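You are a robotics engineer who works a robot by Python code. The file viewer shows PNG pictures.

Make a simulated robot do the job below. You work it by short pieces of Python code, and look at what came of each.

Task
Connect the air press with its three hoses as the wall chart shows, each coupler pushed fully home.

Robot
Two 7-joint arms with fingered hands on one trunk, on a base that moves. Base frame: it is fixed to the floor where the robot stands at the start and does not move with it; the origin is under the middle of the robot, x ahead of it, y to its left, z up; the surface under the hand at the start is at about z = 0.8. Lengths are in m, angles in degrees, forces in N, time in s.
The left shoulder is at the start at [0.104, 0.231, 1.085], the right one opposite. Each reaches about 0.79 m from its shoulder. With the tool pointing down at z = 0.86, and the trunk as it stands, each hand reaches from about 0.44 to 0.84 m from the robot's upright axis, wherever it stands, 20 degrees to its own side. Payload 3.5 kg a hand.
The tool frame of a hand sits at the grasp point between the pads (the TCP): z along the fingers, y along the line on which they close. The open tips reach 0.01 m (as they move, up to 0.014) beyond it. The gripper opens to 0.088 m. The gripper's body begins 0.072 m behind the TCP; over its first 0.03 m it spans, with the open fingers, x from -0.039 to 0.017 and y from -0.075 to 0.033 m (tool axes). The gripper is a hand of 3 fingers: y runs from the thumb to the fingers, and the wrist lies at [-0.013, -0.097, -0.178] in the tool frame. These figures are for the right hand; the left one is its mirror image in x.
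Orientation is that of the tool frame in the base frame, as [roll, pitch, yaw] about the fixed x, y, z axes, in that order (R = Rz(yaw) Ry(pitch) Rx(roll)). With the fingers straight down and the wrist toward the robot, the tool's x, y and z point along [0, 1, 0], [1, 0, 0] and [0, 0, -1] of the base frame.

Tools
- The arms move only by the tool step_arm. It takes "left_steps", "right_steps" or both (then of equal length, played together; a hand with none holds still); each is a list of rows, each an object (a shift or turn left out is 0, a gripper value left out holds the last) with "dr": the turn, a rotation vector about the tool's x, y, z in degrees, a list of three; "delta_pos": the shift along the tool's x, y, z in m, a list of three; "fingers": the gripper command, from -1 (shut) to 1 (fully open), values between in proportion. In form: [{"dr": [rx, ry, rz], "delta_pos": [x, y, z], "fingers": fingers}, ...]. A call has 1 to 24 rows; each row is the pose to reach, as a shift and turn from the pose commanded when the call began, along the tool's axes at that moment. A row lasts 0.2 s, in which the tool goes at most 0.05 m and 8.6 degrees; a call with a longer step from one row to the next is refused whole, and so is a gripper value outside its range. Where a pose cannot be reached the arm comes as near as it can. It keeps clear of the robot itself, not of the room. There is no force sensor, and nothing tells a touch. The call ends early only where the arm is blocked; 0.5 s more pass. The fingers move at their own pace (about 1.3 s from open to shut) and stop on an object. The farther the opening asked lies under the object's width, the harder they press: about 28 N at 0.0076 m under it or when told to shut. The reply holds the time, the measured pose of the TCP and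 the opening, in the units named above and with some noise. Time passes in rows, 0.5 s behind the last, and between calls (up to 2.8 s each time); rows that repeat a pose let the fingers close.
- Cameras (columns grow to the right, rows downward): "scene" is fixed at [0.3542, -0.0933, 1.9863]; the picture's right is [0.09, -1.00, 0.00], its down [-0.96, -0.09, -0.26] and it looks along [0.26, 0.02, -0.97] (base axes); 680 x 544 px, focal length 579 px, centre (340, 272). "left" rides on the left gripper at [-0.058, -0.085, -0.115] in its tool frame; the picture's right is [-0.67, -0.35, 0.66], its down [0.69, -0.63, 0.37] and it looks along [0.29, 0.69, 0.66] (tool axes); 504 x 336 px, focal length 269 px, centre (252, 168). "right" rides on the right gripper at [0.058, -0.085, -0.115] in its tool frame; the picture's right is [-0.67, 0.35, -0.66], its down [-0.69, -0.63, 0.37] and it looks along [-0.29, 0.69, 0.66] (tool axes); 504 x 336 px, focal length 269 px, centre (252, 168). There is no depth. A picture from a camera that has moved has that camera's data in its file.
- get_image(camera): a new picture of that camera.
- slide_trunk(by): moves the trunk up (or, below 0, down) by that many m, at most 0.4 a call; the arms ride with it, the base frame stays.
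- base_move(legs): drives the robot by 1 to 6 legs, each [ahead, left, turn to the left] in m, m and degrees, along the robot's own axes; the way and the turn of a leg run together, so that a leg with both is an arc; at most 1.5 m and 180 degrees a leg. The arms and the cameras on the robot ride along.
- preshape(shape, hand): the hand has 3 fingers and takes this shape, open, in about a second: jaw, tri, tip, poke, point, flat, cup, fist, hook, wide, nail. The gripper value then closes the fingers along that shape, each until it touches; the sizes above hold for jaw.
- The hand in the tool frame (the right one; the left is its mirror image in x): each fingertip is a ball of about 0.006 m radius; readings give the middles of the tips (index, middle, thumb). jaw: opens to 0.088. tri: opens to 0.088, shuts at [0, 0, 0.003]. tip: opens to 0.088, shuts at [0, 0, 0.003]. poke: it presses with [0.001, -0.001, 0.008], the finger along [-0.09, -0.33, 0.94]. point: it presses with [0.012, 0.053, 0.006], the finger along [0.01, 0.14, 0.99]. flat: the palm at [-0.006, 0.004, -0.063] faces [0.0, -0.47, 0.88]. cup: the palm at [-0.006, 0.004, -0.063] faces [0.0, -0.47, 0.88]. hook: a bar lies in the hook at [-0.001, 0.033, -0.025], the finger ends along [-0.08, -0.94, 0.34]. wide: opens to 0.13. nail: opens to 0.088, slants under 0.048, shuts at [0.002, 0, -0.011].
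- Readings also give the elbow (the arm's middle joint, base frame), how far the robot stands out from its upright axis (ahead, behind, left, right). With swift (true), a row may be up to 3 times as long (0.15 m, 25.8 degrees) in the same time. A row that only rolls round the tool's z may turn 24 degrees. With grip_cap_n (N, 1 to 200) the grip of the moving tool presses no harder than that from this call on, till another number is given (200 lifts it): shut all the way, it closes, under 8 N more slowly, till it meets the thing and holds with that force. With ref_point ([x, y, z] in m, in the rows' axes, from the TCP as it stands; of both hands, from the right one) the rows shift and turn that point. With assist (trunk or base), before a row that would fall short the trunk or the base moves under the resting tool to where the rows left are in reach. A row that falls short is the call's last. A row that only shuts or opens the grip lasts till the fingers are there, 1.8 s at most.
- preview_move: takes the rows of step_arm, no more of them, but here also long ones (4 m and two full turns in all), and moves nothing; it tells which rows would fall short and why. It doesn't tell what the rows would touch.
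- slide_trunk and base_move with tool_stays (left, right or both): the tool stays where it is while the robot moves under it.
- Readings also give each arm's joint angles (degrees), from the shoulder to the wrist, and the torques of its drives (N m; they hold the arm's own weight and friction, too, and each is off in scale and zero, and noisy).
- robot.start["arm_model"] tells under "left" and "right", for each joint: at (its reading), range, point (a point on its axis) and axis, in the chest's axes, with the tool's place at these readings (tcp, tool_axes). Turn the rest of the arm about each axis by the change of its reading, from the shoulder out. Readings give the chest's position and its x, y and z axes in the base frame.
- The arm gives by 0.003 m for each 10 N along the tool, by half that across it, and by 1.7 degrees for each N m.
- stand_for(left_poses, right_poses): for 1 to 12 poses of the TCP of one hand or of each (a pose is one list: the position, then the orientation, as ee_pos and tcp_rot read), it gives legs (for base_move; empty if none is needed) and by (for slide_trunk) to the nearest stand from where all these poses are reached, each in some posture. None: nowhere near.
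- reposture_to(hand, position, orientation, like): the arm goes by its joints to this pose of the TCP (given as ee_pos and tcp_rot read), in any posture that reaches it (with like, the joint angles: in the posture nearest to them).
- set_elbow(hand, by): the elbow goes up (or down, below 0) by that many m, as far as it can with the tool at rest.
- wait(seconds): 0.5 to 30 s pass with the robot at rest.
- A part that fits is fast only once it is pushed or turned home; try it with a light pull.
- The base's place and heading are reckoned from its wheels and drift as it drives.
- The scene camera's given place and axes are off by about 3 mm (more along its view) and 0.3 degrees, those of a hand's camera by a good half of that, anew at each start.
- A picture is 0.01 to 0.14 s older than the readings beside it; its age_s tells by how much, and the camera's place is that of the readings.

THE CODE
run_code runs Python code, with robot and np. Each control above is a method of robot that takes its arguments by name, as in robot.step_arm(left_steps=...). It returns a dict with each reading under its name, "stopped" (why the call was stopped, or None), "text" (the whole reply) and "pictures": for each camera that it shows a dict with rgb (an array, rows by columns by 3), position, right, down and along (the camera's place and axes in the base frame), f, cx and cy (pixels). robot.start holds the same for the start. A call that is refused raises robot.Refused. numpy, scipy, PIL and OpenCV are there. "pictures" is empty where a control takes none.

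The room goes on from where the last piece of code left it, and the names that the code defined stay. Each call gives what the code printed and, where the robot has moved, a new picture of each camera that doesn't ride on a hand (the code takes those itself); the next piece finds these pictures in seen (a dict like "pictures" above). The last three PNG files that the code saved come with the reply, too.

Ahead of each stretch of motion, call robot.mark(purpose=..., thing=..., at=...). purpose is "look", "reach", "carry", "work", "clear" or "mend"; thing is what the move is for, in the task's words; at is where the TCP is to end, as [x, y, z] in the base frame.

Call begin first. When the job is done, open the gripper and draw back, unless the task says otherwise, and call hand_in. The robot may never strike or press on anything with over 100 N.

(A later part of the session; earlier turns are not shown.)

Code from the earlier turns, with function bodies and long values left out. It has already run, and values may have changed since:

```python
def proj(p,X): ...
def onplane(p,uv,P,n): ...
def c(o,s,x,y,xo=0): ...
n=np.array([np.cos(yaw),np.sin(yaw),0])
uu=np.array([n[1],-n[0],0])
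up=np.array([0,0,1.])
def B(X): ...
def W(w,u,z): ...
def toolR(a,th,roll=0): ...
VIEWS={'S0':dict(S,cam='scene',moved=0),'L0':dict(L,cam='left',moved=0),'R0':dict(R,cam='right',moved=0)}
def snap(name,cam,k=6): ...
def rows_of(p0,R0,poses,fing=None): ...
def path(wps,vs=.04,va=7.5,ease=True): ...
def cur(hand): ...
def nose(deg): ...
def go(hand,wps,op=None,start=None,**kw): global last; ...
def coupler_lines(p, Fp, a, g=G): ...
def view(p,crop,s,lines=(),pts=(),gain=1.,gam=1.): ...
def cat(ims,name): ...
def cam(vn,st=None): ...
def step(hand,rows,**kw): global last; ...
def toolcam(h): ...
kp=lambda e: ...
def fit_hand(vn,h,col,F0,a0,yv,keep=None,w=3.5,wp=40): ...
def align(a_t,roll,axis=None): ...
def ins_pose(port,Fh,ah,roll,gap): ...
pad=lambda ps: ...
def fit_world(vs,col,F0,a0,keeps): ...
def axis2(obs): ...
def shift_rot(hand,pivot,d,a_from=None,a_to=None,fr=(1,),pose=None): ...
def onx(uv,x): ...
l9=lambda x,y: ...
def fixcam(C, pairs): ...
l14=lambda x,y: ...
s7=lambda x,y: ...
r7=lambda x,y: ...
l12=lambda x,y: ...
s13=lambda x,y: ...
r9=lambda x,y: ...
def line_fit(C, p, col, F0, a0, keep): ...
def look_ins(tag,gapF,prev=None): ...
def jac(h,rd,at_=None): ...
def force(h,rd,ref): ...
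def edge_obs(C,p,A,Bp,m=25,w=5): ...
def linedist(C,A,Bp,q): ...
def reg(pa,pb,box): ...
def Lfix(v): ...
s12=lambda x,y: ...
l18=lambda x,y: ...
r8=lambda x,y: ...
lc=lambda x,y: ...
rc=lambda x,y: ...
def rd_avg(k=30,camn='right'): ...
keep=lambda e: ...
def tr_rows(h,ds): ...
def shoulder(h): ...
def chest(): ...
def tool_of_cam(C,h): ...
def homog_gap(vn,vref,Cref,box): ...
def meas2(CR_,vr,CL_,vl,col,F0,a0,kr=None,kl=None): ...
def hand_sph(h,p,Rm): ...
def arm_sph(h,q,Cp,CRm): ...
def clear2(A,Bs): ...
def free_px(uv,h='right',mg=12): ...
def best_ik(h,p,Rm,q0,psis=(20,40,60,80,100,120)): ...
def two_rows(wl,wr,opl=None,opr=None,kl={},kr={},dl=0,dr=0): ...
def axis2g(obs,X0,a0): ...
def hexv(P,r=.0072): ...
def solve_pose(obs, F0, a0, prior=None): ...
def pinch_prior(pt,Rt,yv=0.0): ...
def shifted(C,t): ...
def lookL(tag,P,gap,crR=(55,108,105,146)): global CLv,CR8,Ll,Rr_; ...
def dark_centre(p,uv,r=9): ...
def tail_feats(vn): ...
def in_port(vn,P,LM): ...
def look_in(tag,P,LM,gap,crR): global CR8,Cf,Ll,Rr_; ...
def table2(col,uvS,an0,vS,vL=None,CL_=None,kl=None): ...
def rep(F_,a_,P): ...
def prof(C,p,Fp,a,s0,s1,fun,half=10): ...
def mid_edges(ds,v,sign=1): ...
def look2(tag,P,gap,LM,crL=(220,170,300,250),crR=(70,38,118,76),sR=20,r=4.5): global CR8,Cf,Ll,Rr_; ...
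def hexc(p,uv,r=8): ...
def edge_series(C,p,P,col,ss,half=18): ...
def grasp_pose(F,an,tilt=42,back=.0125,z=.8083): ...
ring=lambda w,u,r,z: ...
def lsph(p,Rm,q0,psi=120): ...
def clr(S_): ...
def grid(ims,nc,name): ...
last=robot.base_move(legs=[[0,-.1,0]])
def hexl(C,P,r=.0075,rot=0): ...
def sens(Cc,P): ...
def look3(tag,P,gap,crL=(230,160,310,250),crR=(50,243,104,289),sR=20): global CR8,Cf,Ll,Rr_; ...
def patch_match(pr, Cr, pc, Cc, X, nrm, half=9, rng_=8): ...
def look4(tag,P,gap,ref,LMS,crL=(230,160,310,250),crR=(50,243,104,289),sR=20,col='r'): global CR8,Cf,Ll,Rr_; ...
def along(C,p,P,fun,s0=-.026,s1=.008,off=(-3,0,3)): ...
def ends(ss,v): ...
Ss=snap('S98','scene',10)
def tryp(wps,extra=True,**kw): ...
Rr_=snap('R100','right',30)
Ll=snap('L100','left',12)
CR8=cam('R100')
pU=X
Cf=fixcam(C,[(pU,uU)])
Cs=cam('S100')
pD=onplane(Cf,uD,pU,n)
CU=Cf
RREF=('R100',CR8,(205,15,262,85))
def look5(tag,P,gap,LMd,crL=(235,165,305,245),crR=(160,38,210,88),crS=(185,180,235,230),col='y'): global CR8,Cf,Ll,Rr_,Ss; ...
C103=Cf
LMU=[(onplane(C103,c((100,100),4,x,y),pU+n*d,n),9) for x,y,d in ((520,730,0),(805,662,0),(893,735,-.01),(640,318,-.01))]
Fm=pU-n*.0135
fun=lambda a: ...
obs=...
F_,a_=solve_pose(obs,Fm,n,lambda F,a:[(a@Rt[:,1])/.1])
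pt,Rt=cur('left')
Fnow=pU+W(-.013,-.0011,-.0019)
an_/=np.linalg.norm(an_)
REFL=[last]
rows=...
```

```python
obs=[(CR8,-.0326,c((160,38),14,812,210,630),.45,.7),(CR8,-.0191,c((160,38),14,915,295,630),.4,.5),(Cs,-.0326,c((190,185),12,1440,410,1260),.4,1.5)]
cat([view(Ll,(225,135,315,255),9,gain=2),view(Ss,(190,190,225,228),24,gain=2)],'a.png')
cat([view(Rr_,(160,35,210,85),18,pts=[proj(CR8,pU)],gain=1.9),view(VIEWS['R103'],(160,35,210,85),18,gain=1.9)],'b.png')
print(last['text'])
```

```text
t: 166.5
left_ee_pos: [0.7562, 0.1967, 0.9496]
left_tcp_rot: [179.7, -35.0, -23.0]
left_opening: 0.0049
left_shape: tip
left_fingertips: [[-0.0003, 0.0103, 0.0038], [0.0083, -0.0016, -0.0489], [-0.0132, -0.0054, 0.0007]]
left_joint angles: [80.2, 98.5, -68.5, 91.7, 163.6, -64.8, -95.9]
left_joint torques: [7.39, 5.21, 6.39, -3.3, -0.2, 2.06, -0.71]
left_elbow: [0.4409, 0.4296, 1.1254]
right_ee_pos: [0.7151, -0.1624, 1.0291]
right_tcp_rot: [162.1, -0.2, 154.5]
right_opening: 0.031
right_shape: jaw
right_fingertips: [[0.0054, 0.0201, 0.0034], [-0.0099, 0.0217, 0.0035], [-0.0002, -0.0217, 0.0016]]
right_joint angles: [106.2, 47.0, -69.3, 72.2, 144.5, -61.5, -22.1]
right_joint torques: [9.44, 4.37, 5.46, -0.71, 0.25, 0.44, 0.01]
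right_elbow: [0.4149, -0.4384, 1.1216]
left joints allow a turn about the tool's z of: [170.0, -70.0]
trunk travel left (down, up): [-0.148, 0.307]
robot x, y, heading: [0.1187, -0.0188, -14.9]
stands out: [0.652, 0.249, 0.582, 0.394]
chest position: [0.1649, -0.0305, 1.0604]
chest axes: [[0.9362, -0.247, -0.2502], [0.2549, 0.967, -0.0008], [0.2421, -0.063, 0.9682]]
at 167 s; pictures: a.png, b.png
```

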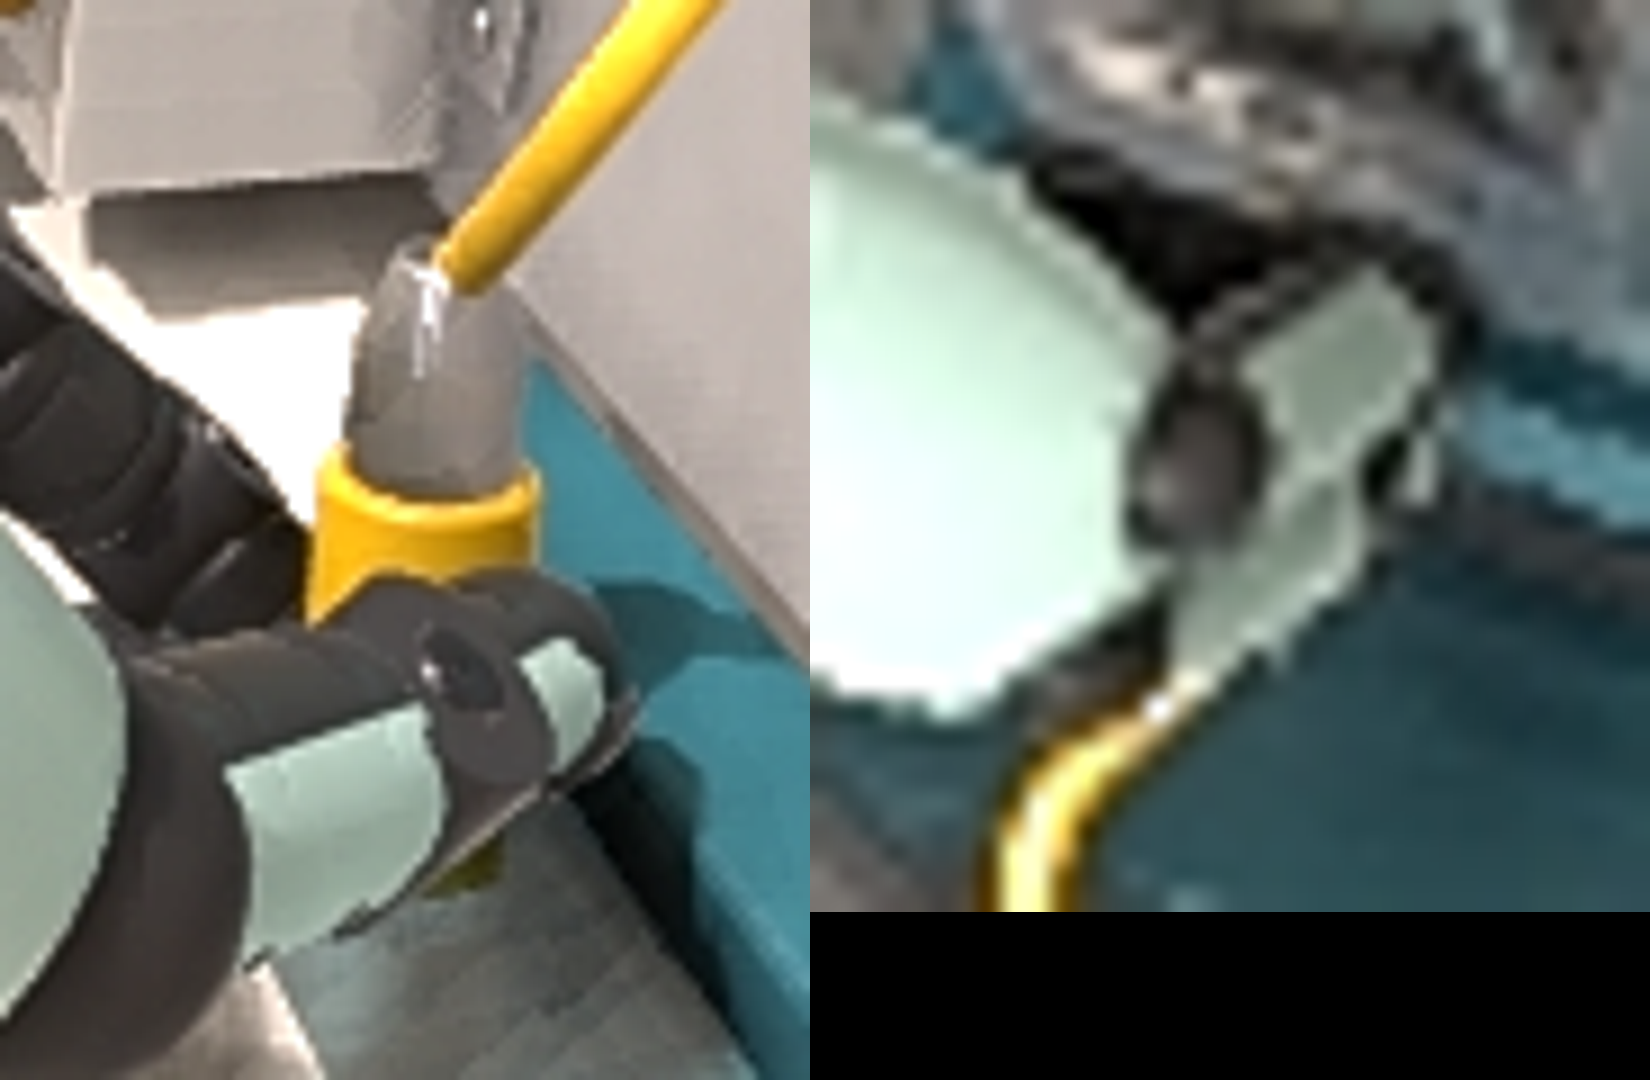

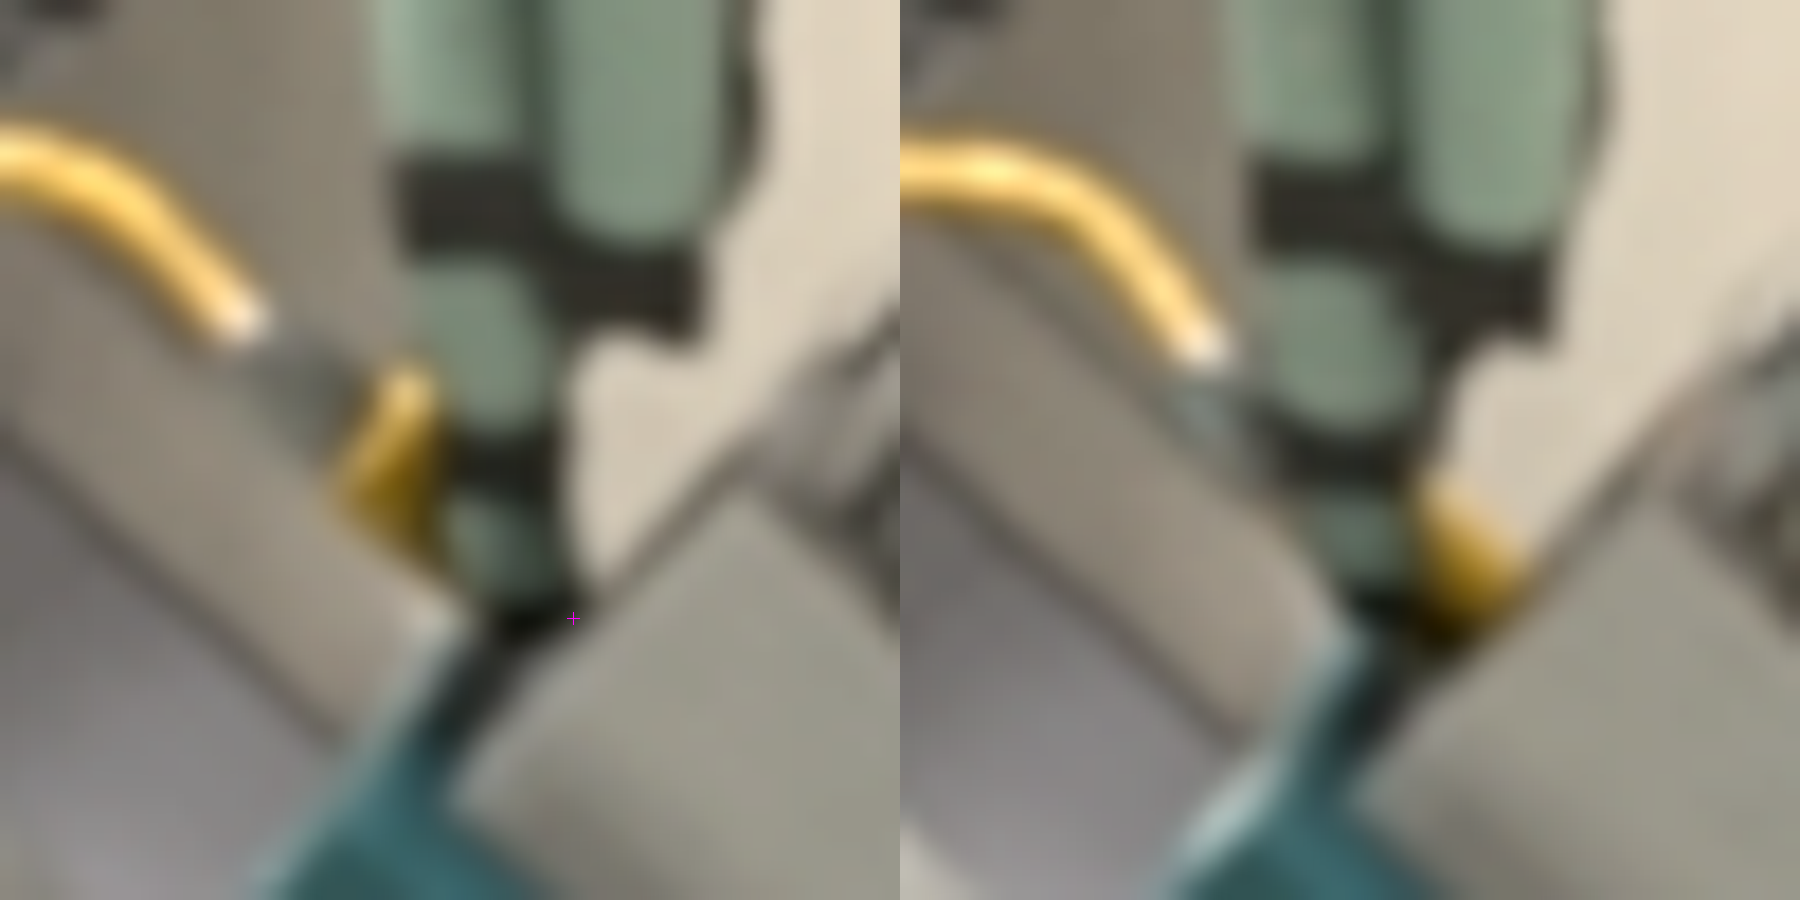

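```python
pt,Rt=cur('left')
robot.mark(purpose='mend',thing='yellow hose coupler skewed in press UP',at=[float(v) for v in pt-n*.007])
rows=tr_rows('left',[(-.003,-.0005,.0003),(-.007,-.001,.0006),(-.011,-.0012,.0008),(-.013,-.0012,.001)])
step('left',rows,grip_cap_n=7);print('F',force('left',last,REFL))
look5('108',pU,.0065,LMU[:3],crL=(235,145,305,225),crR=(160,38,205,83),crS=(190,185,230,230))
```

```text
t 167.8 stopped None left B [ 0.6697 -0.3953  0.9481] rot [179.6, -35.1, -22.7] open 0.0057 
 tips [[0.0002, 0.0126, 0.0043], [0.0074, -0.0013, -0.0482], [-0.007, -0.009, 0.0021]] 
 q [78.9, 100.8, -68.2, 94.0, 164.5, -63.6, -97.3] elbow [ 0.302 -0.535  1.132] tq [5.85, 6.41, 4.99, -0.91, 0.21, -0.1, -0.1] chest [0.1689, -0.0308, 1.0607]
F [-3.  -1.   0.5]
lm 0.991 [1.84 2.26]
lm 0.946 [1.8  2.41]
lm 0.948 [2.45 2.61]
cam fix mm [-0.9 -0.9  0.5] [ 0.05 -0.04 -0.03] res [-0.   0.2  0.1 -0.2 -0.2 -0. ]
reg [-0.15 -0.22] tcp-port [-0.0142 -0.0008  0.0048]
R across [np.float64(0.3), np.float64(-2.36), np.float64(-2.3)]
S across [np.float64(1.31), np.float64(1.55), np.float64(-2.22)]
at 168 s; pictures: scene, a.png
```

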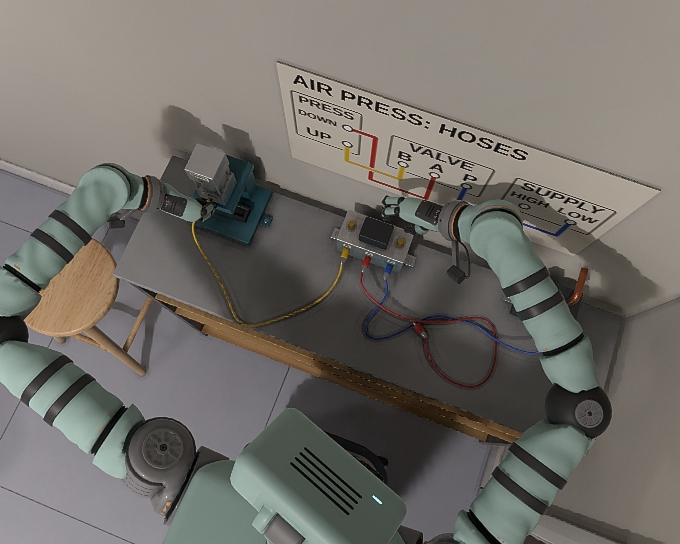

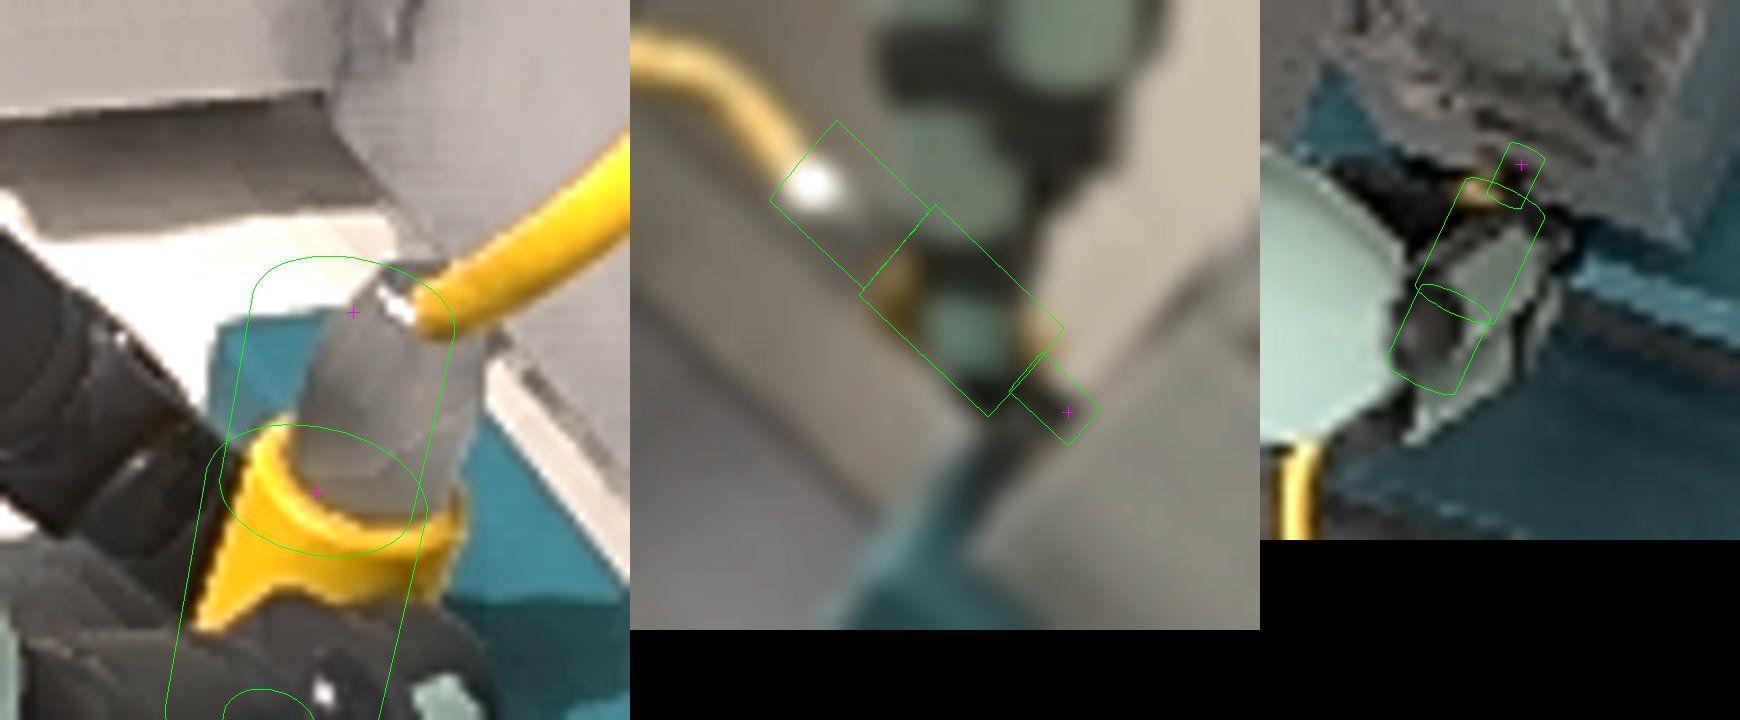

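```python
lab=[onplane(CU,c((100,100),4,x,y),pU,n) for x,y in ((503,672),(536,779),(461,797),(437,700))]
hexD=[pD+.0075*(uu*np.cos(t)+up*np.sin(t)) for t in np.radians(np.arange(7)*60+30)]
ims=[]
for vn,Cc in (('L100',CU),('L103',C103)):
    ims.append(view(VIEWS[vn],(100,170,340,310),4,[proj(Cc,np.array(lab)),proj(Cc,np.array(hexD))]+(coupler_lines(Cc,pU,n) if vn=='L103' else []),gain=1.8))
cat(ims,'a.png')
cat([view(VIEWS['L103'],(220,165,310,290),8,[proj(C103,np.array(lab))]+coupler_lines(C103,pU,n),gain=2.2),view(VIEWS['L108'],(220,165,310,290),8,[proj(Cf,np.array(lab))]+coupler_lines(Cf,pU-n*.005,n),gain=2.2)],'b.png')
```

```text
at 168 s; pictures: a.png, b.png
```

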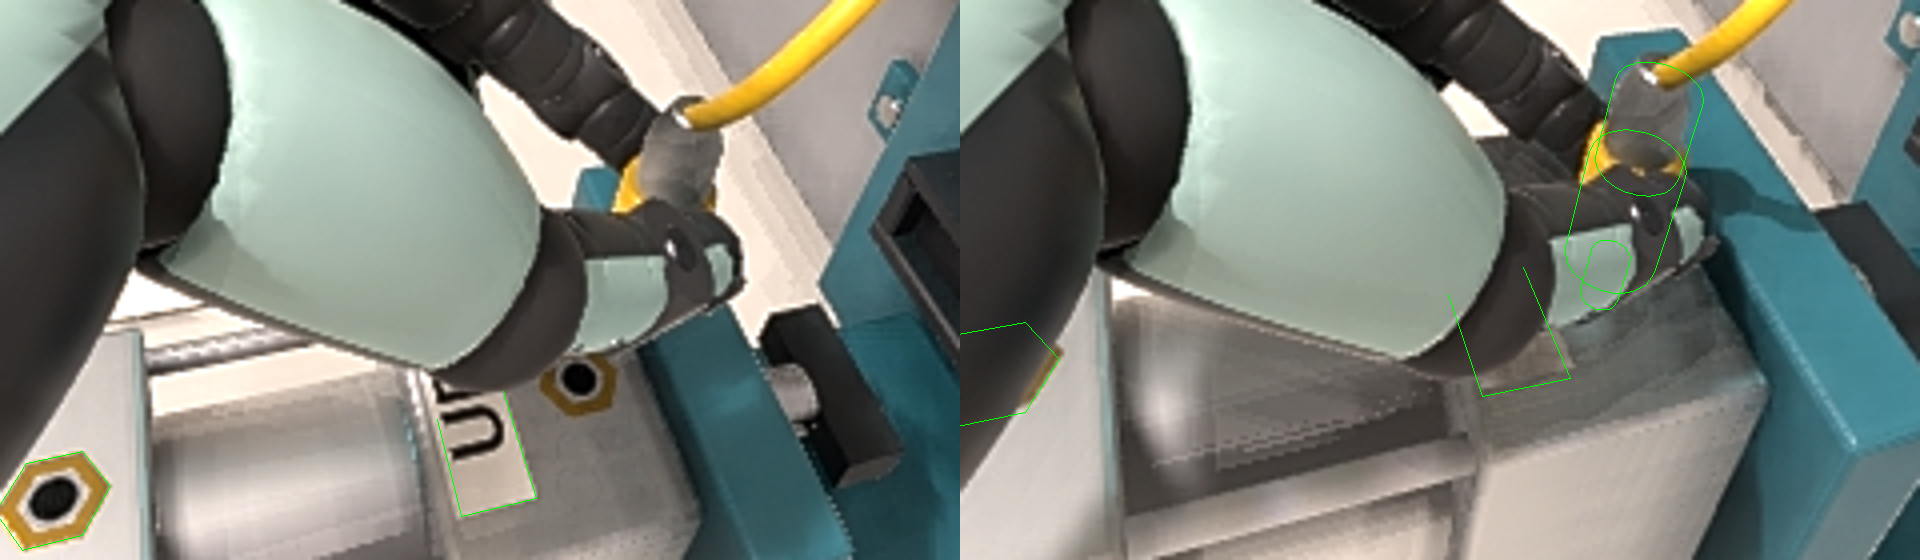

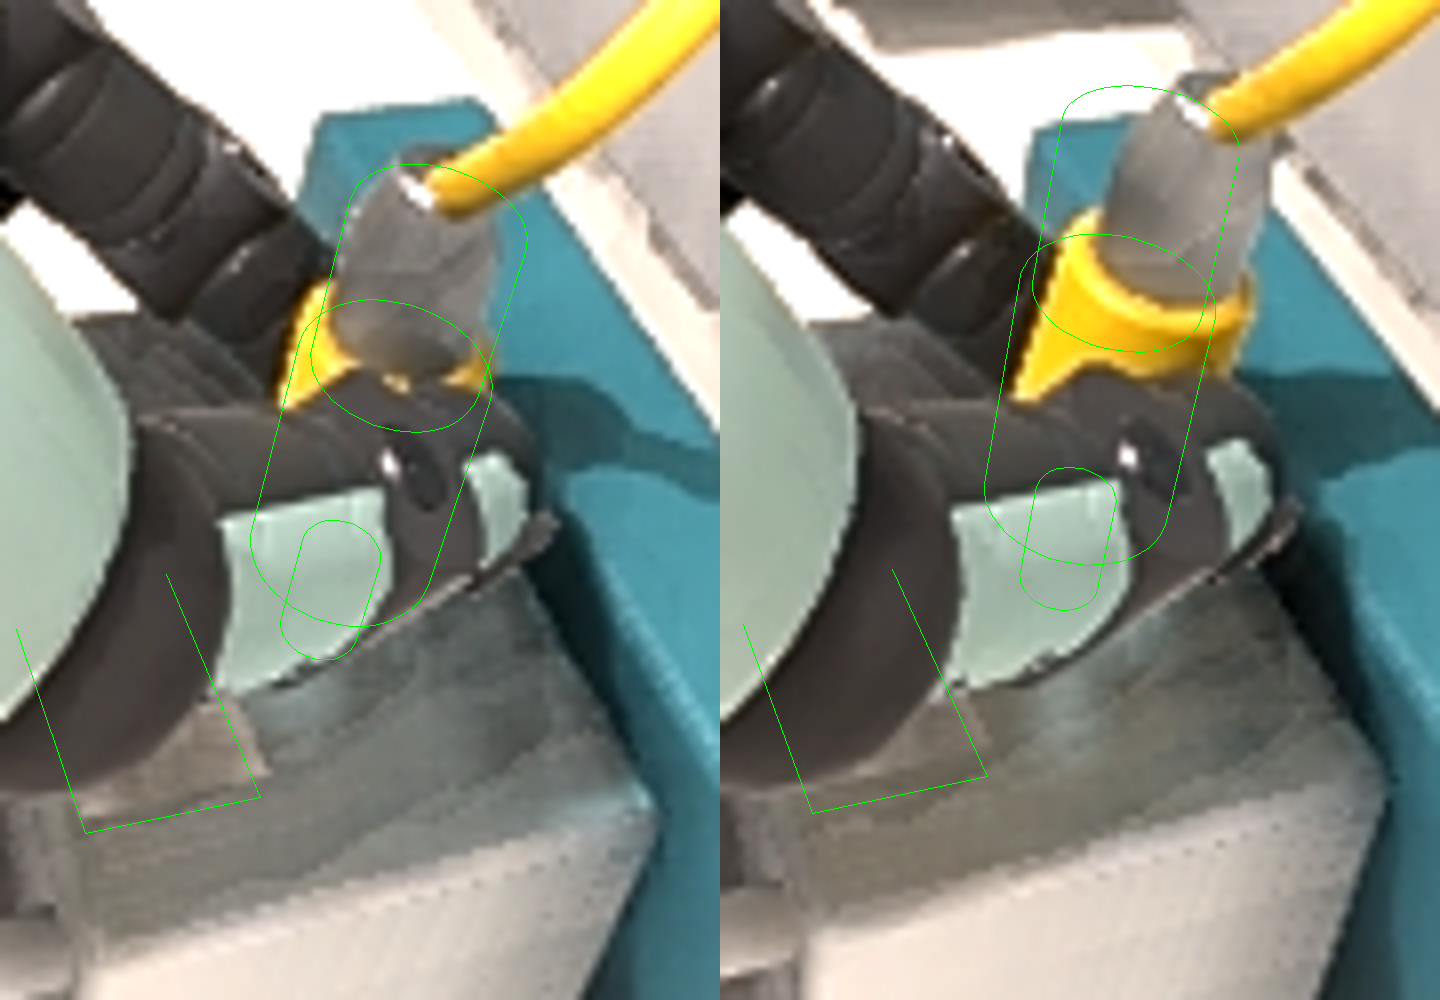

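```python
p0,R0_=cur('left');psd=W(.603,-.345,.8115);Rsd=toolR(nose(12),39)
robot.mark(purpose='mend',thing='yellow hose coupler, set down to grip anew',at=[float(v) for v in psd])
wps=[(p0+W(-.014,0,.001),R0_),(W(.625,-.385,.935),toolR(nose(-2),35.5)),(W(.604,-.352,.85),toolR(nose(10),38.5)),(psd+up*.008,Rsd),(psd,Rsd)]
ps=path([(p0,R0_)]+wps,vs=.016);rows=rows_of(p0,R0_,ps);print(len(rows),robot.preview_move(left_steps=rows)['text'].split('\n')[0])
step('left',rows,grip_cap_n=5)
p=snap('L109','left',10);C=cam('L109');Ss=snap('S109','scene',8)
cat([view(p,(220,140,340,260),8,gain=2),view(Ss,(200,230,300,340),8,gain=1.7)],'a.png')
```

```text
13 every row is in reach
t 170.9 stopped None left B [ 0.6018 -0.3457  0.8113] rot [-179.9, -39.0, -3.5] open 0.0 
 tips [[-0.0016, 0.003, 0.0033], [0.0076, -0.0033, -0.0481], [0.0001, -0.0046, 0.0023]] 
 q [60.8, 104.4, -75.6, 125.5, 77.6, -5.9, -43.3] elbow [ 0.273 -0.545  1.119] tq [4.69, 6.5, 4.34, -0.28, 0.08, 0.2, -0.03] chest [0.1689, -0.0309, 1.0612]
at 171 s; pictures: scene, a.png
```

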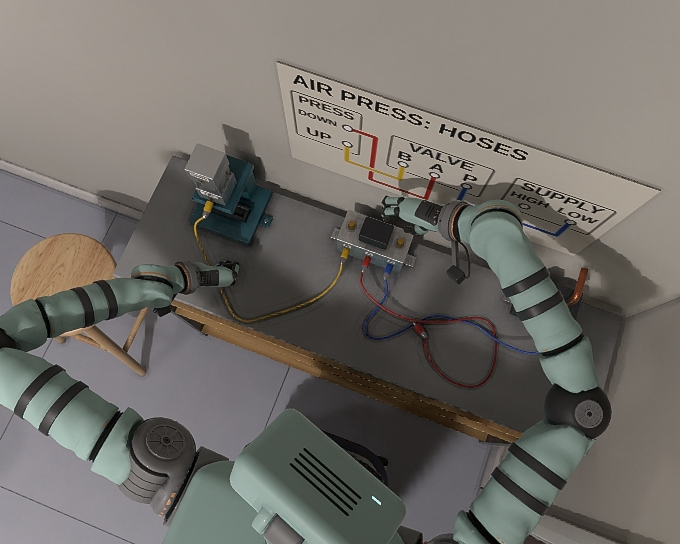

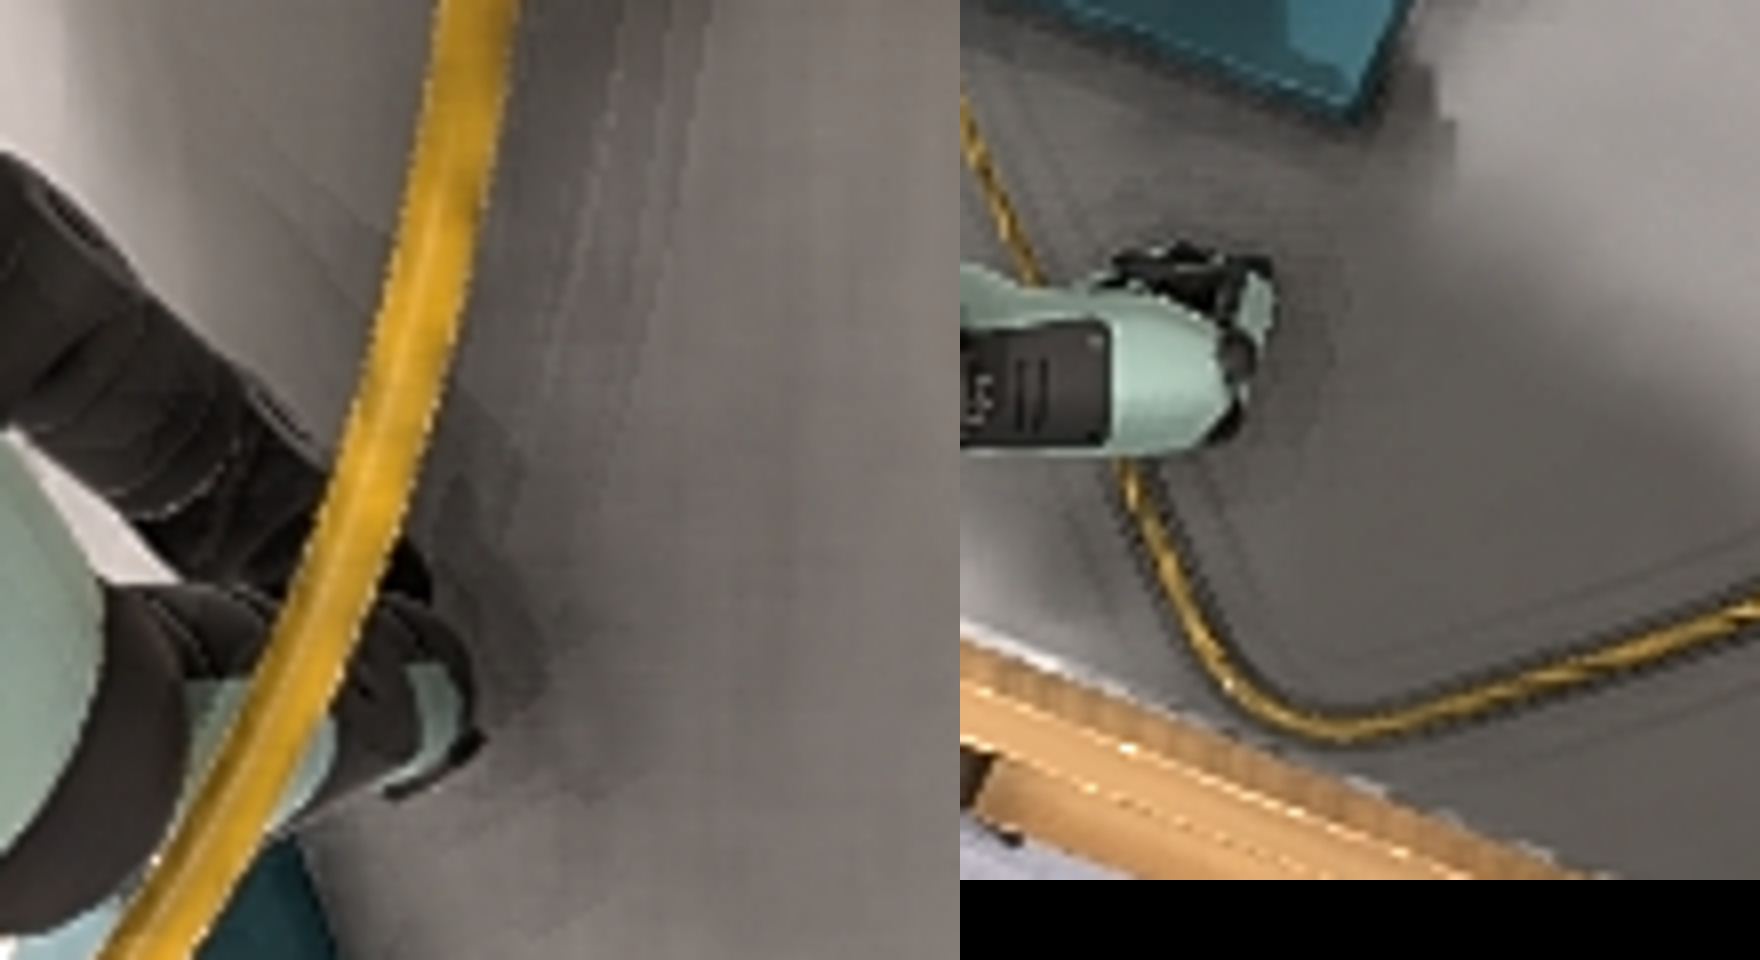

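```python
Rr_=snap('R109','right',30);t=reg(VIEWS[RREF[0]],Rr_,RREF[2]);CR8=shifted(RREF[1],t);print(t)
Ss=snap('S109','scene',16);Fm=pU-n*.005
cat([view(Rr_,(160,38,205,83),20,coupler_lines(CR8,Fm,n),pts=[proj(CR8,pU)],gain=1.7),view(Ss,(190,185,230,230),20,coupler_lines(Cs,Fm,n),pts=[proj(Cs,pU)],gain=1.7)],'a.png')
cat([view(Rr_,(0,0,260,200),4,gain=1.6),view(VIEWS['L109'],(0,0,504,336),1,gain=1.6)],'b.png')
```

```text
[0.0324 0.243 ]
at 171 s; pictures: a.png, b.png
```

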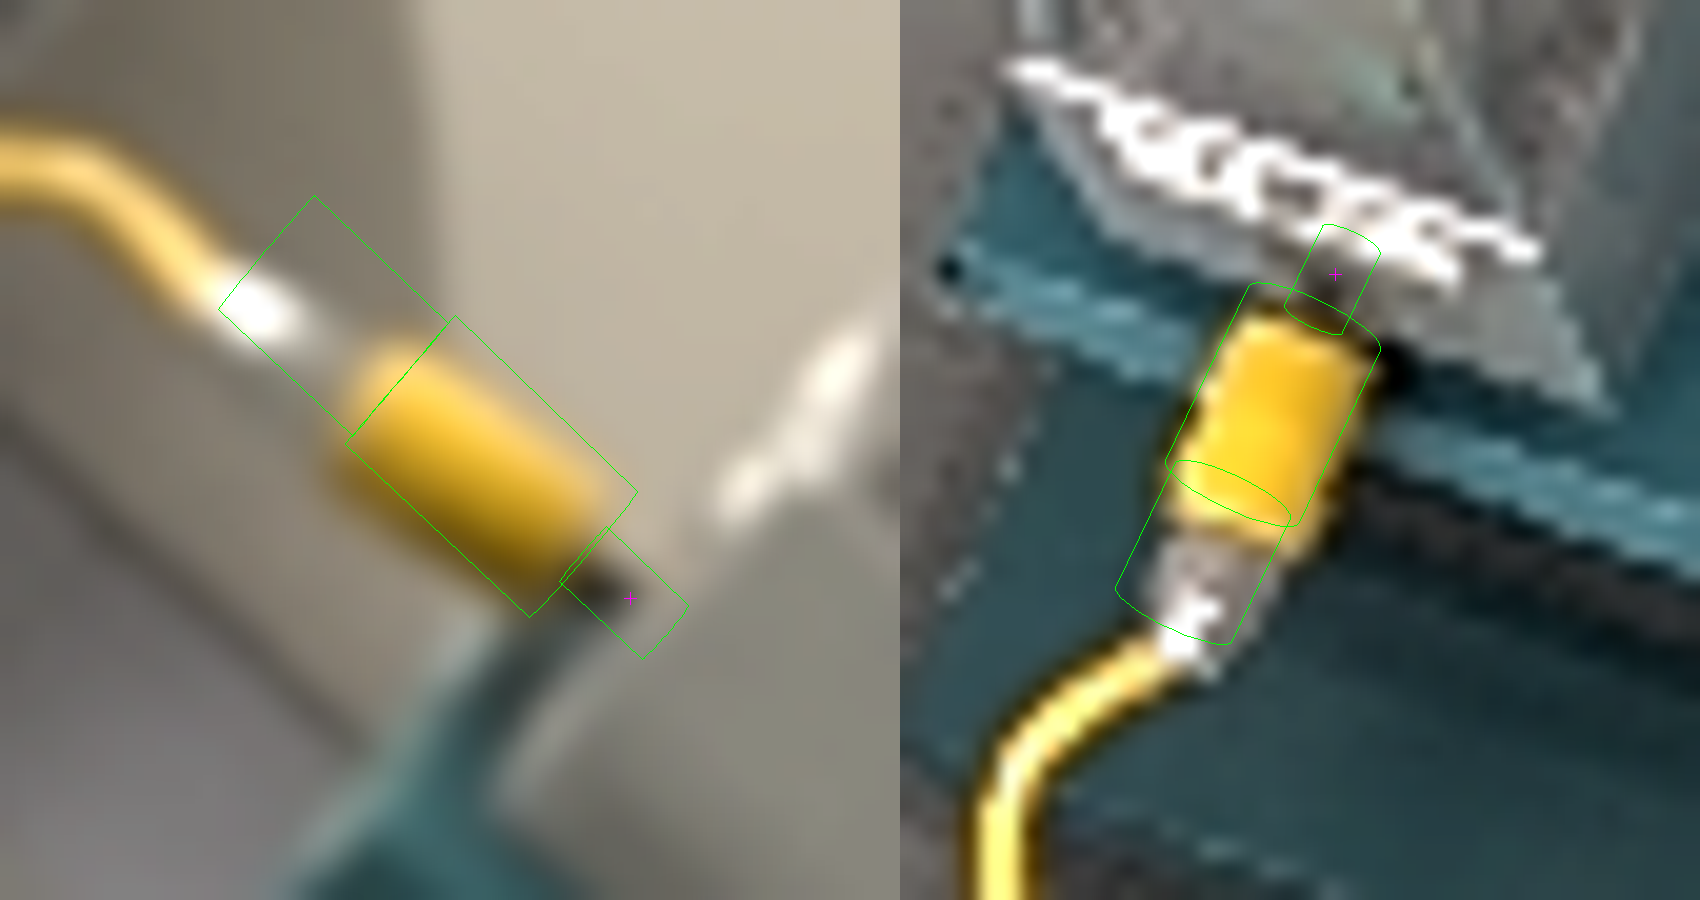

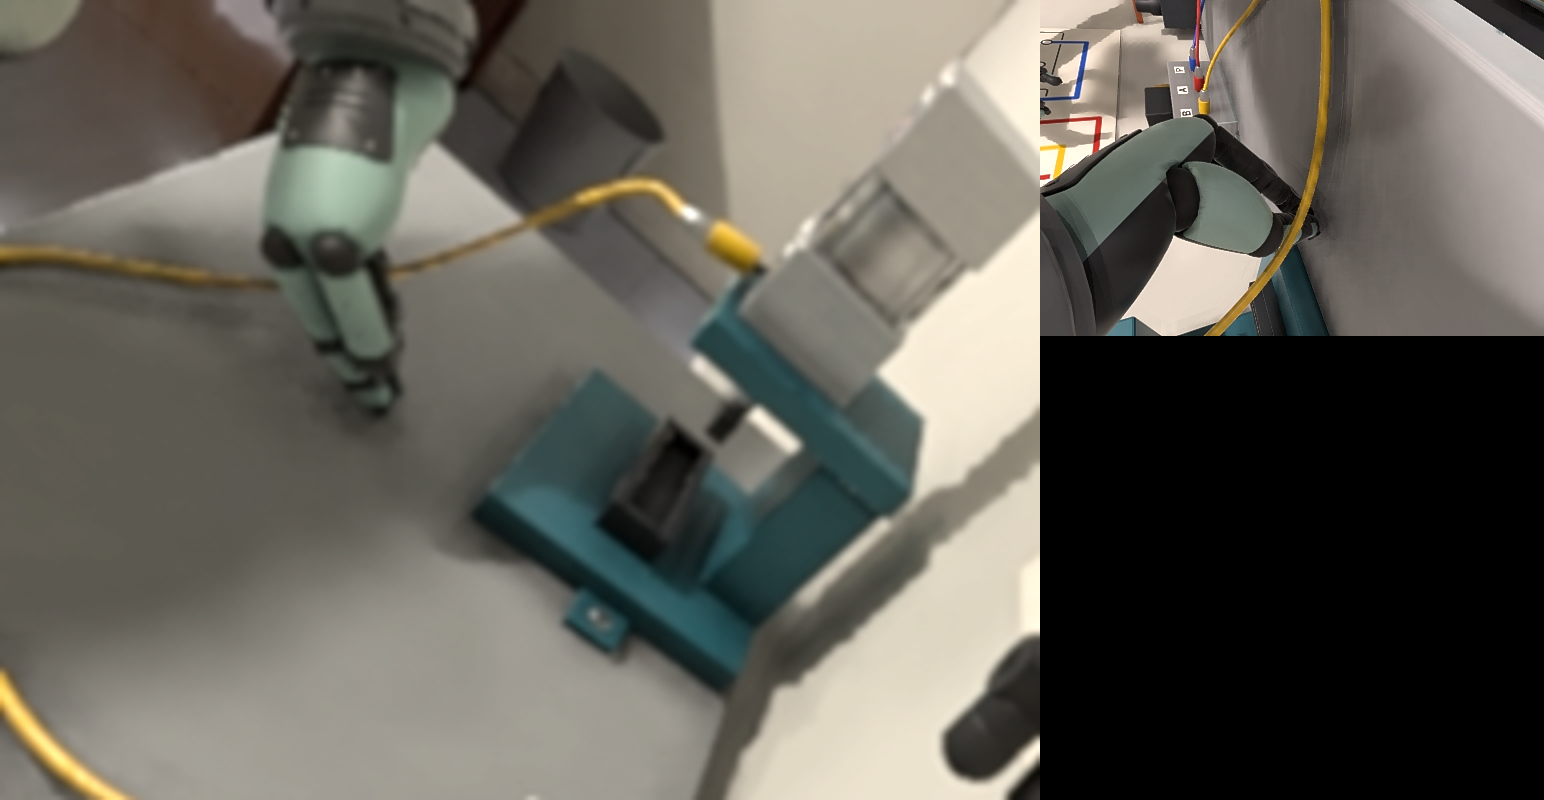

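```python
pin=pU+W(-.0215,-.0002,-.0036);Rg=toolR(nose(0),43);pg=pin-Rg@np.array([0,0,.0036])
p0,R0_=cur('left');print(B(pg))
robot.mark(purpose='mend',thing='yellow hose coupler hanging in press UP',at=[float(v) for v in pg])
wps=[(W(.61,-.345,.89),toolR(nose(9),40)),(W(.632,-.368,.972),toolR(nose(3),42)),(pg+W(-.004,.001,.024),Rg)]
ps=path([(p0,R0_)]+wps,vs=.03)+[(pg,Rg),(pg+W(.025,0,.003),toolR(nose(0),36))]
print(robot.preview_move(left_steps=rows_of(p0,R0_,ps))['text'].split('\n')[0])
go('left',wps,op=.025,vs=.03)
LREF=('L100',CU);LMU=[(pD,12),(lab[1],7),(lab[2],7),(pU,7)]
look5('110',pU,.0065,LMU,crL=(270,160,350,240),crR=(160,28,210,83),crS=(190,185,230,230))
view(Ll,(100,100,400,336),4,[proj(Cf,np.array(lab))],gain=1.6).save('b.png')
```

```text
[ 0.6586 -0.3934  0.9419]
every row is in reach
t 173.3 stopped None left B [ 0.6555 -0.3898  0.9651] rot [-179.8, -43.0, -15.9] open 0.0255 
 tips [[0.0007, 0.0176, 0.0027], [0.0066, -0.0029, -0.0405], [-0.0004, -0.019, 0.0017]] 
 q [75.2, 109.7, -66.4, 107.2, 160.3, -44.2, -102.2] elbow [ 0.257 -0.539  1.149] tq [4.55, 6.29, 5.0, -0.77, 0.37, 0.16, -0.15] chest [0.169, -0.0309, 1.0612]
lm 0.907 [-0.54 -3.43]
lm 0.883 [ 0.08 -2.26]
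lm 0.624 [-6.72 -8.04]
lm 0.383 [-0.23  3.33]
cam fix mm [0.1 1.6 0.4] [-0.04 -0.05 -0.14] res [ 0.1  0.4 -0.1 -0.3]
reg [-0.01  0.02] tcp-port [-0.0265  0.0042  0.0222]
R across [np.float64(0.9), np.float64(0.17), np.float64(0.26)]
S across [np.float64(0.06), np.float64(0.18), np.float64(0.21)]
at 173 s; pictures: scene, a.png, b.png
```

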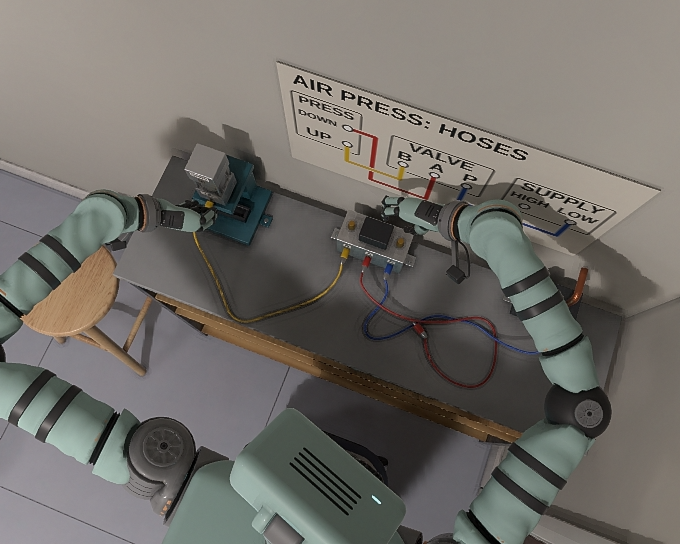

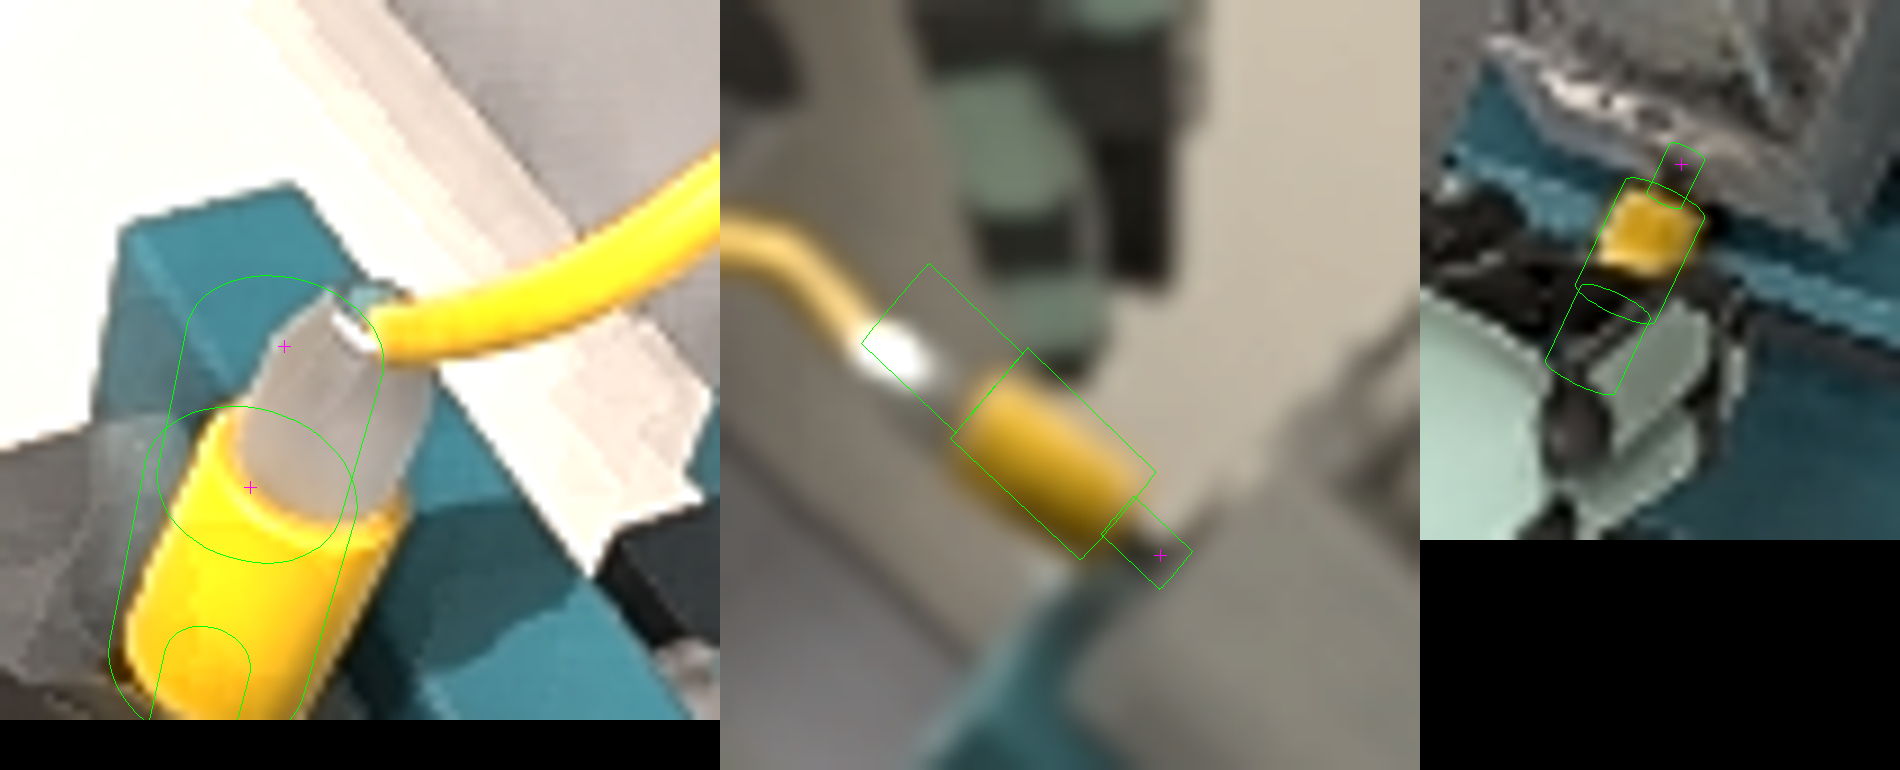

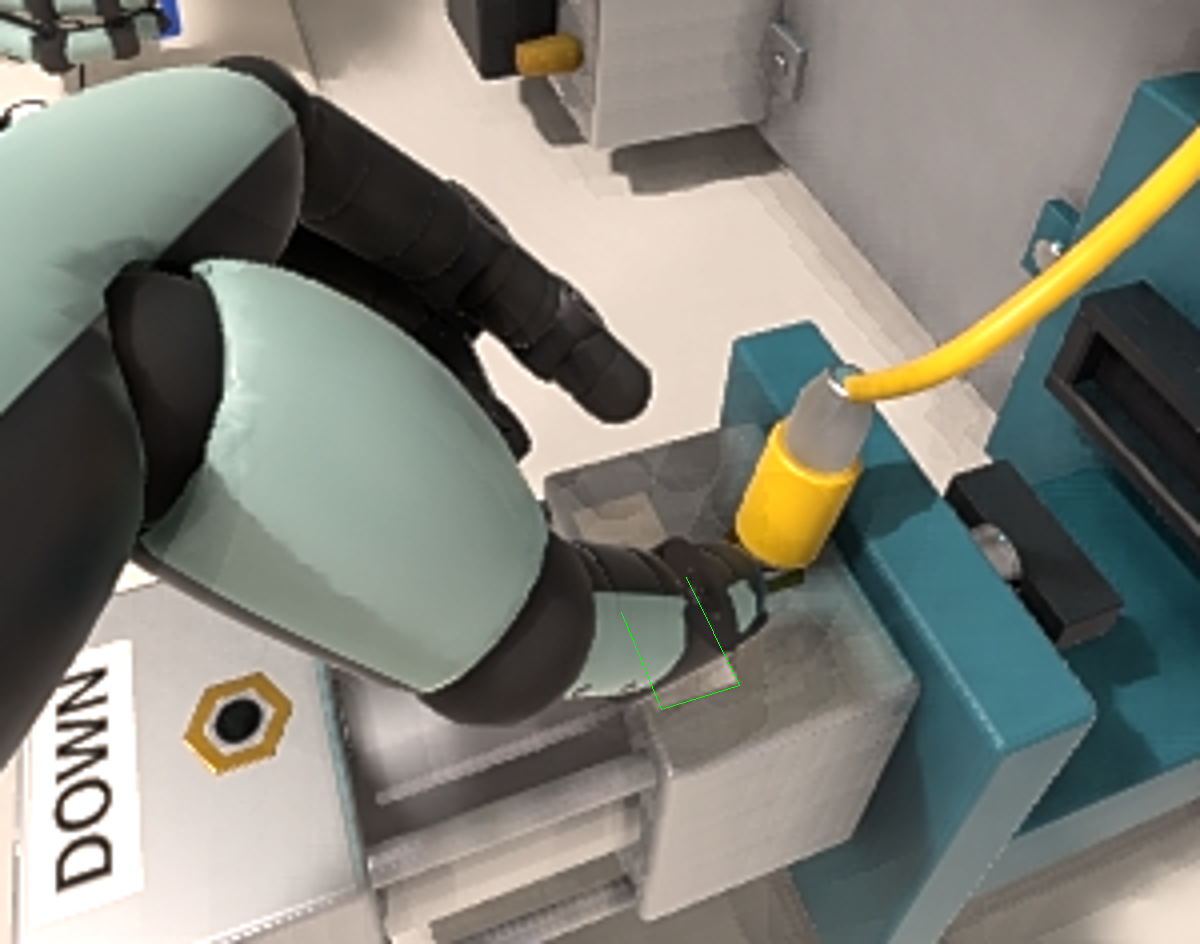

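```python
uD=dark_centre(Ll,proj(Cf,pD),7.5);print(uD-proj(Cf,pD))
Cf=fixcam(cam('L110'),[(pD,uD),(lab[1],c((100,100),4,739,685))]);C110=Cf
Fp,ap,e=line_fit(Cf,Ll,'y',pU+W(-.0065,0,-.001),n+up*.14,lambda e:(e[:,1]>218)&(e[:,0]>287)|(e[:,1]>205)&(e[:,1]<232))
obs=[(Cf,-.0326,c((270,160),9,378,320),.4,.8),(Cf,-.0191,c((270,160),9,316,466),.4,.8),(Cf,0,proj(Cf,Fp),.3,1),(CR8,-.0095,c((160,28),14,1052,470,720),.3,.4),(CR8,-.0326,c((160,28),14,868,348,720),.5,1),(Cs,-.0095,c((190,185),20,1260,435,900),.3,.7),(Cs,-.0326,c((190,185),20,1180,645,900),.4,1)]
F_,a_=solve_pose(obs,pU-n*.0065,n);rep(F_,a_,pU)
pt,Rt=tool_of_cam(Cf,'left');pin=F_-a_*.015;print('pin',B(pin-pU),'tcp',B(pt-pU),B(cur('left')[0]-pU))
view(Ll,(270,160,350,250),10,coupler_lines(Cf,F_,a_),gain=1.5).save('a.png')
```

```text
[-0.1121 -0.3722]
cam fix mm [0.1 1.6 0.2] [-0.05 -0.02 -0.08] res [ 0.1  0.2 -0.1 -0.2]
res [ 0.3  0.9  1.2 -1.5  0.9  0.5 -2.1 -0.8 -0.5 -0.2  0.6 -0.8 -0.3 -0.4]
front-port mm [-7.  -0.4 -0.6] tip [ 1.6 -0.4  1.1] yaw 0.2 pitch 10.9
pin [-0.0218 -0.0004 -0.0034] tcp [-0.0266  0.004   0.0222] [-0.0271  0.0034  0.0223]
at 173 s; pictures: a.png
```

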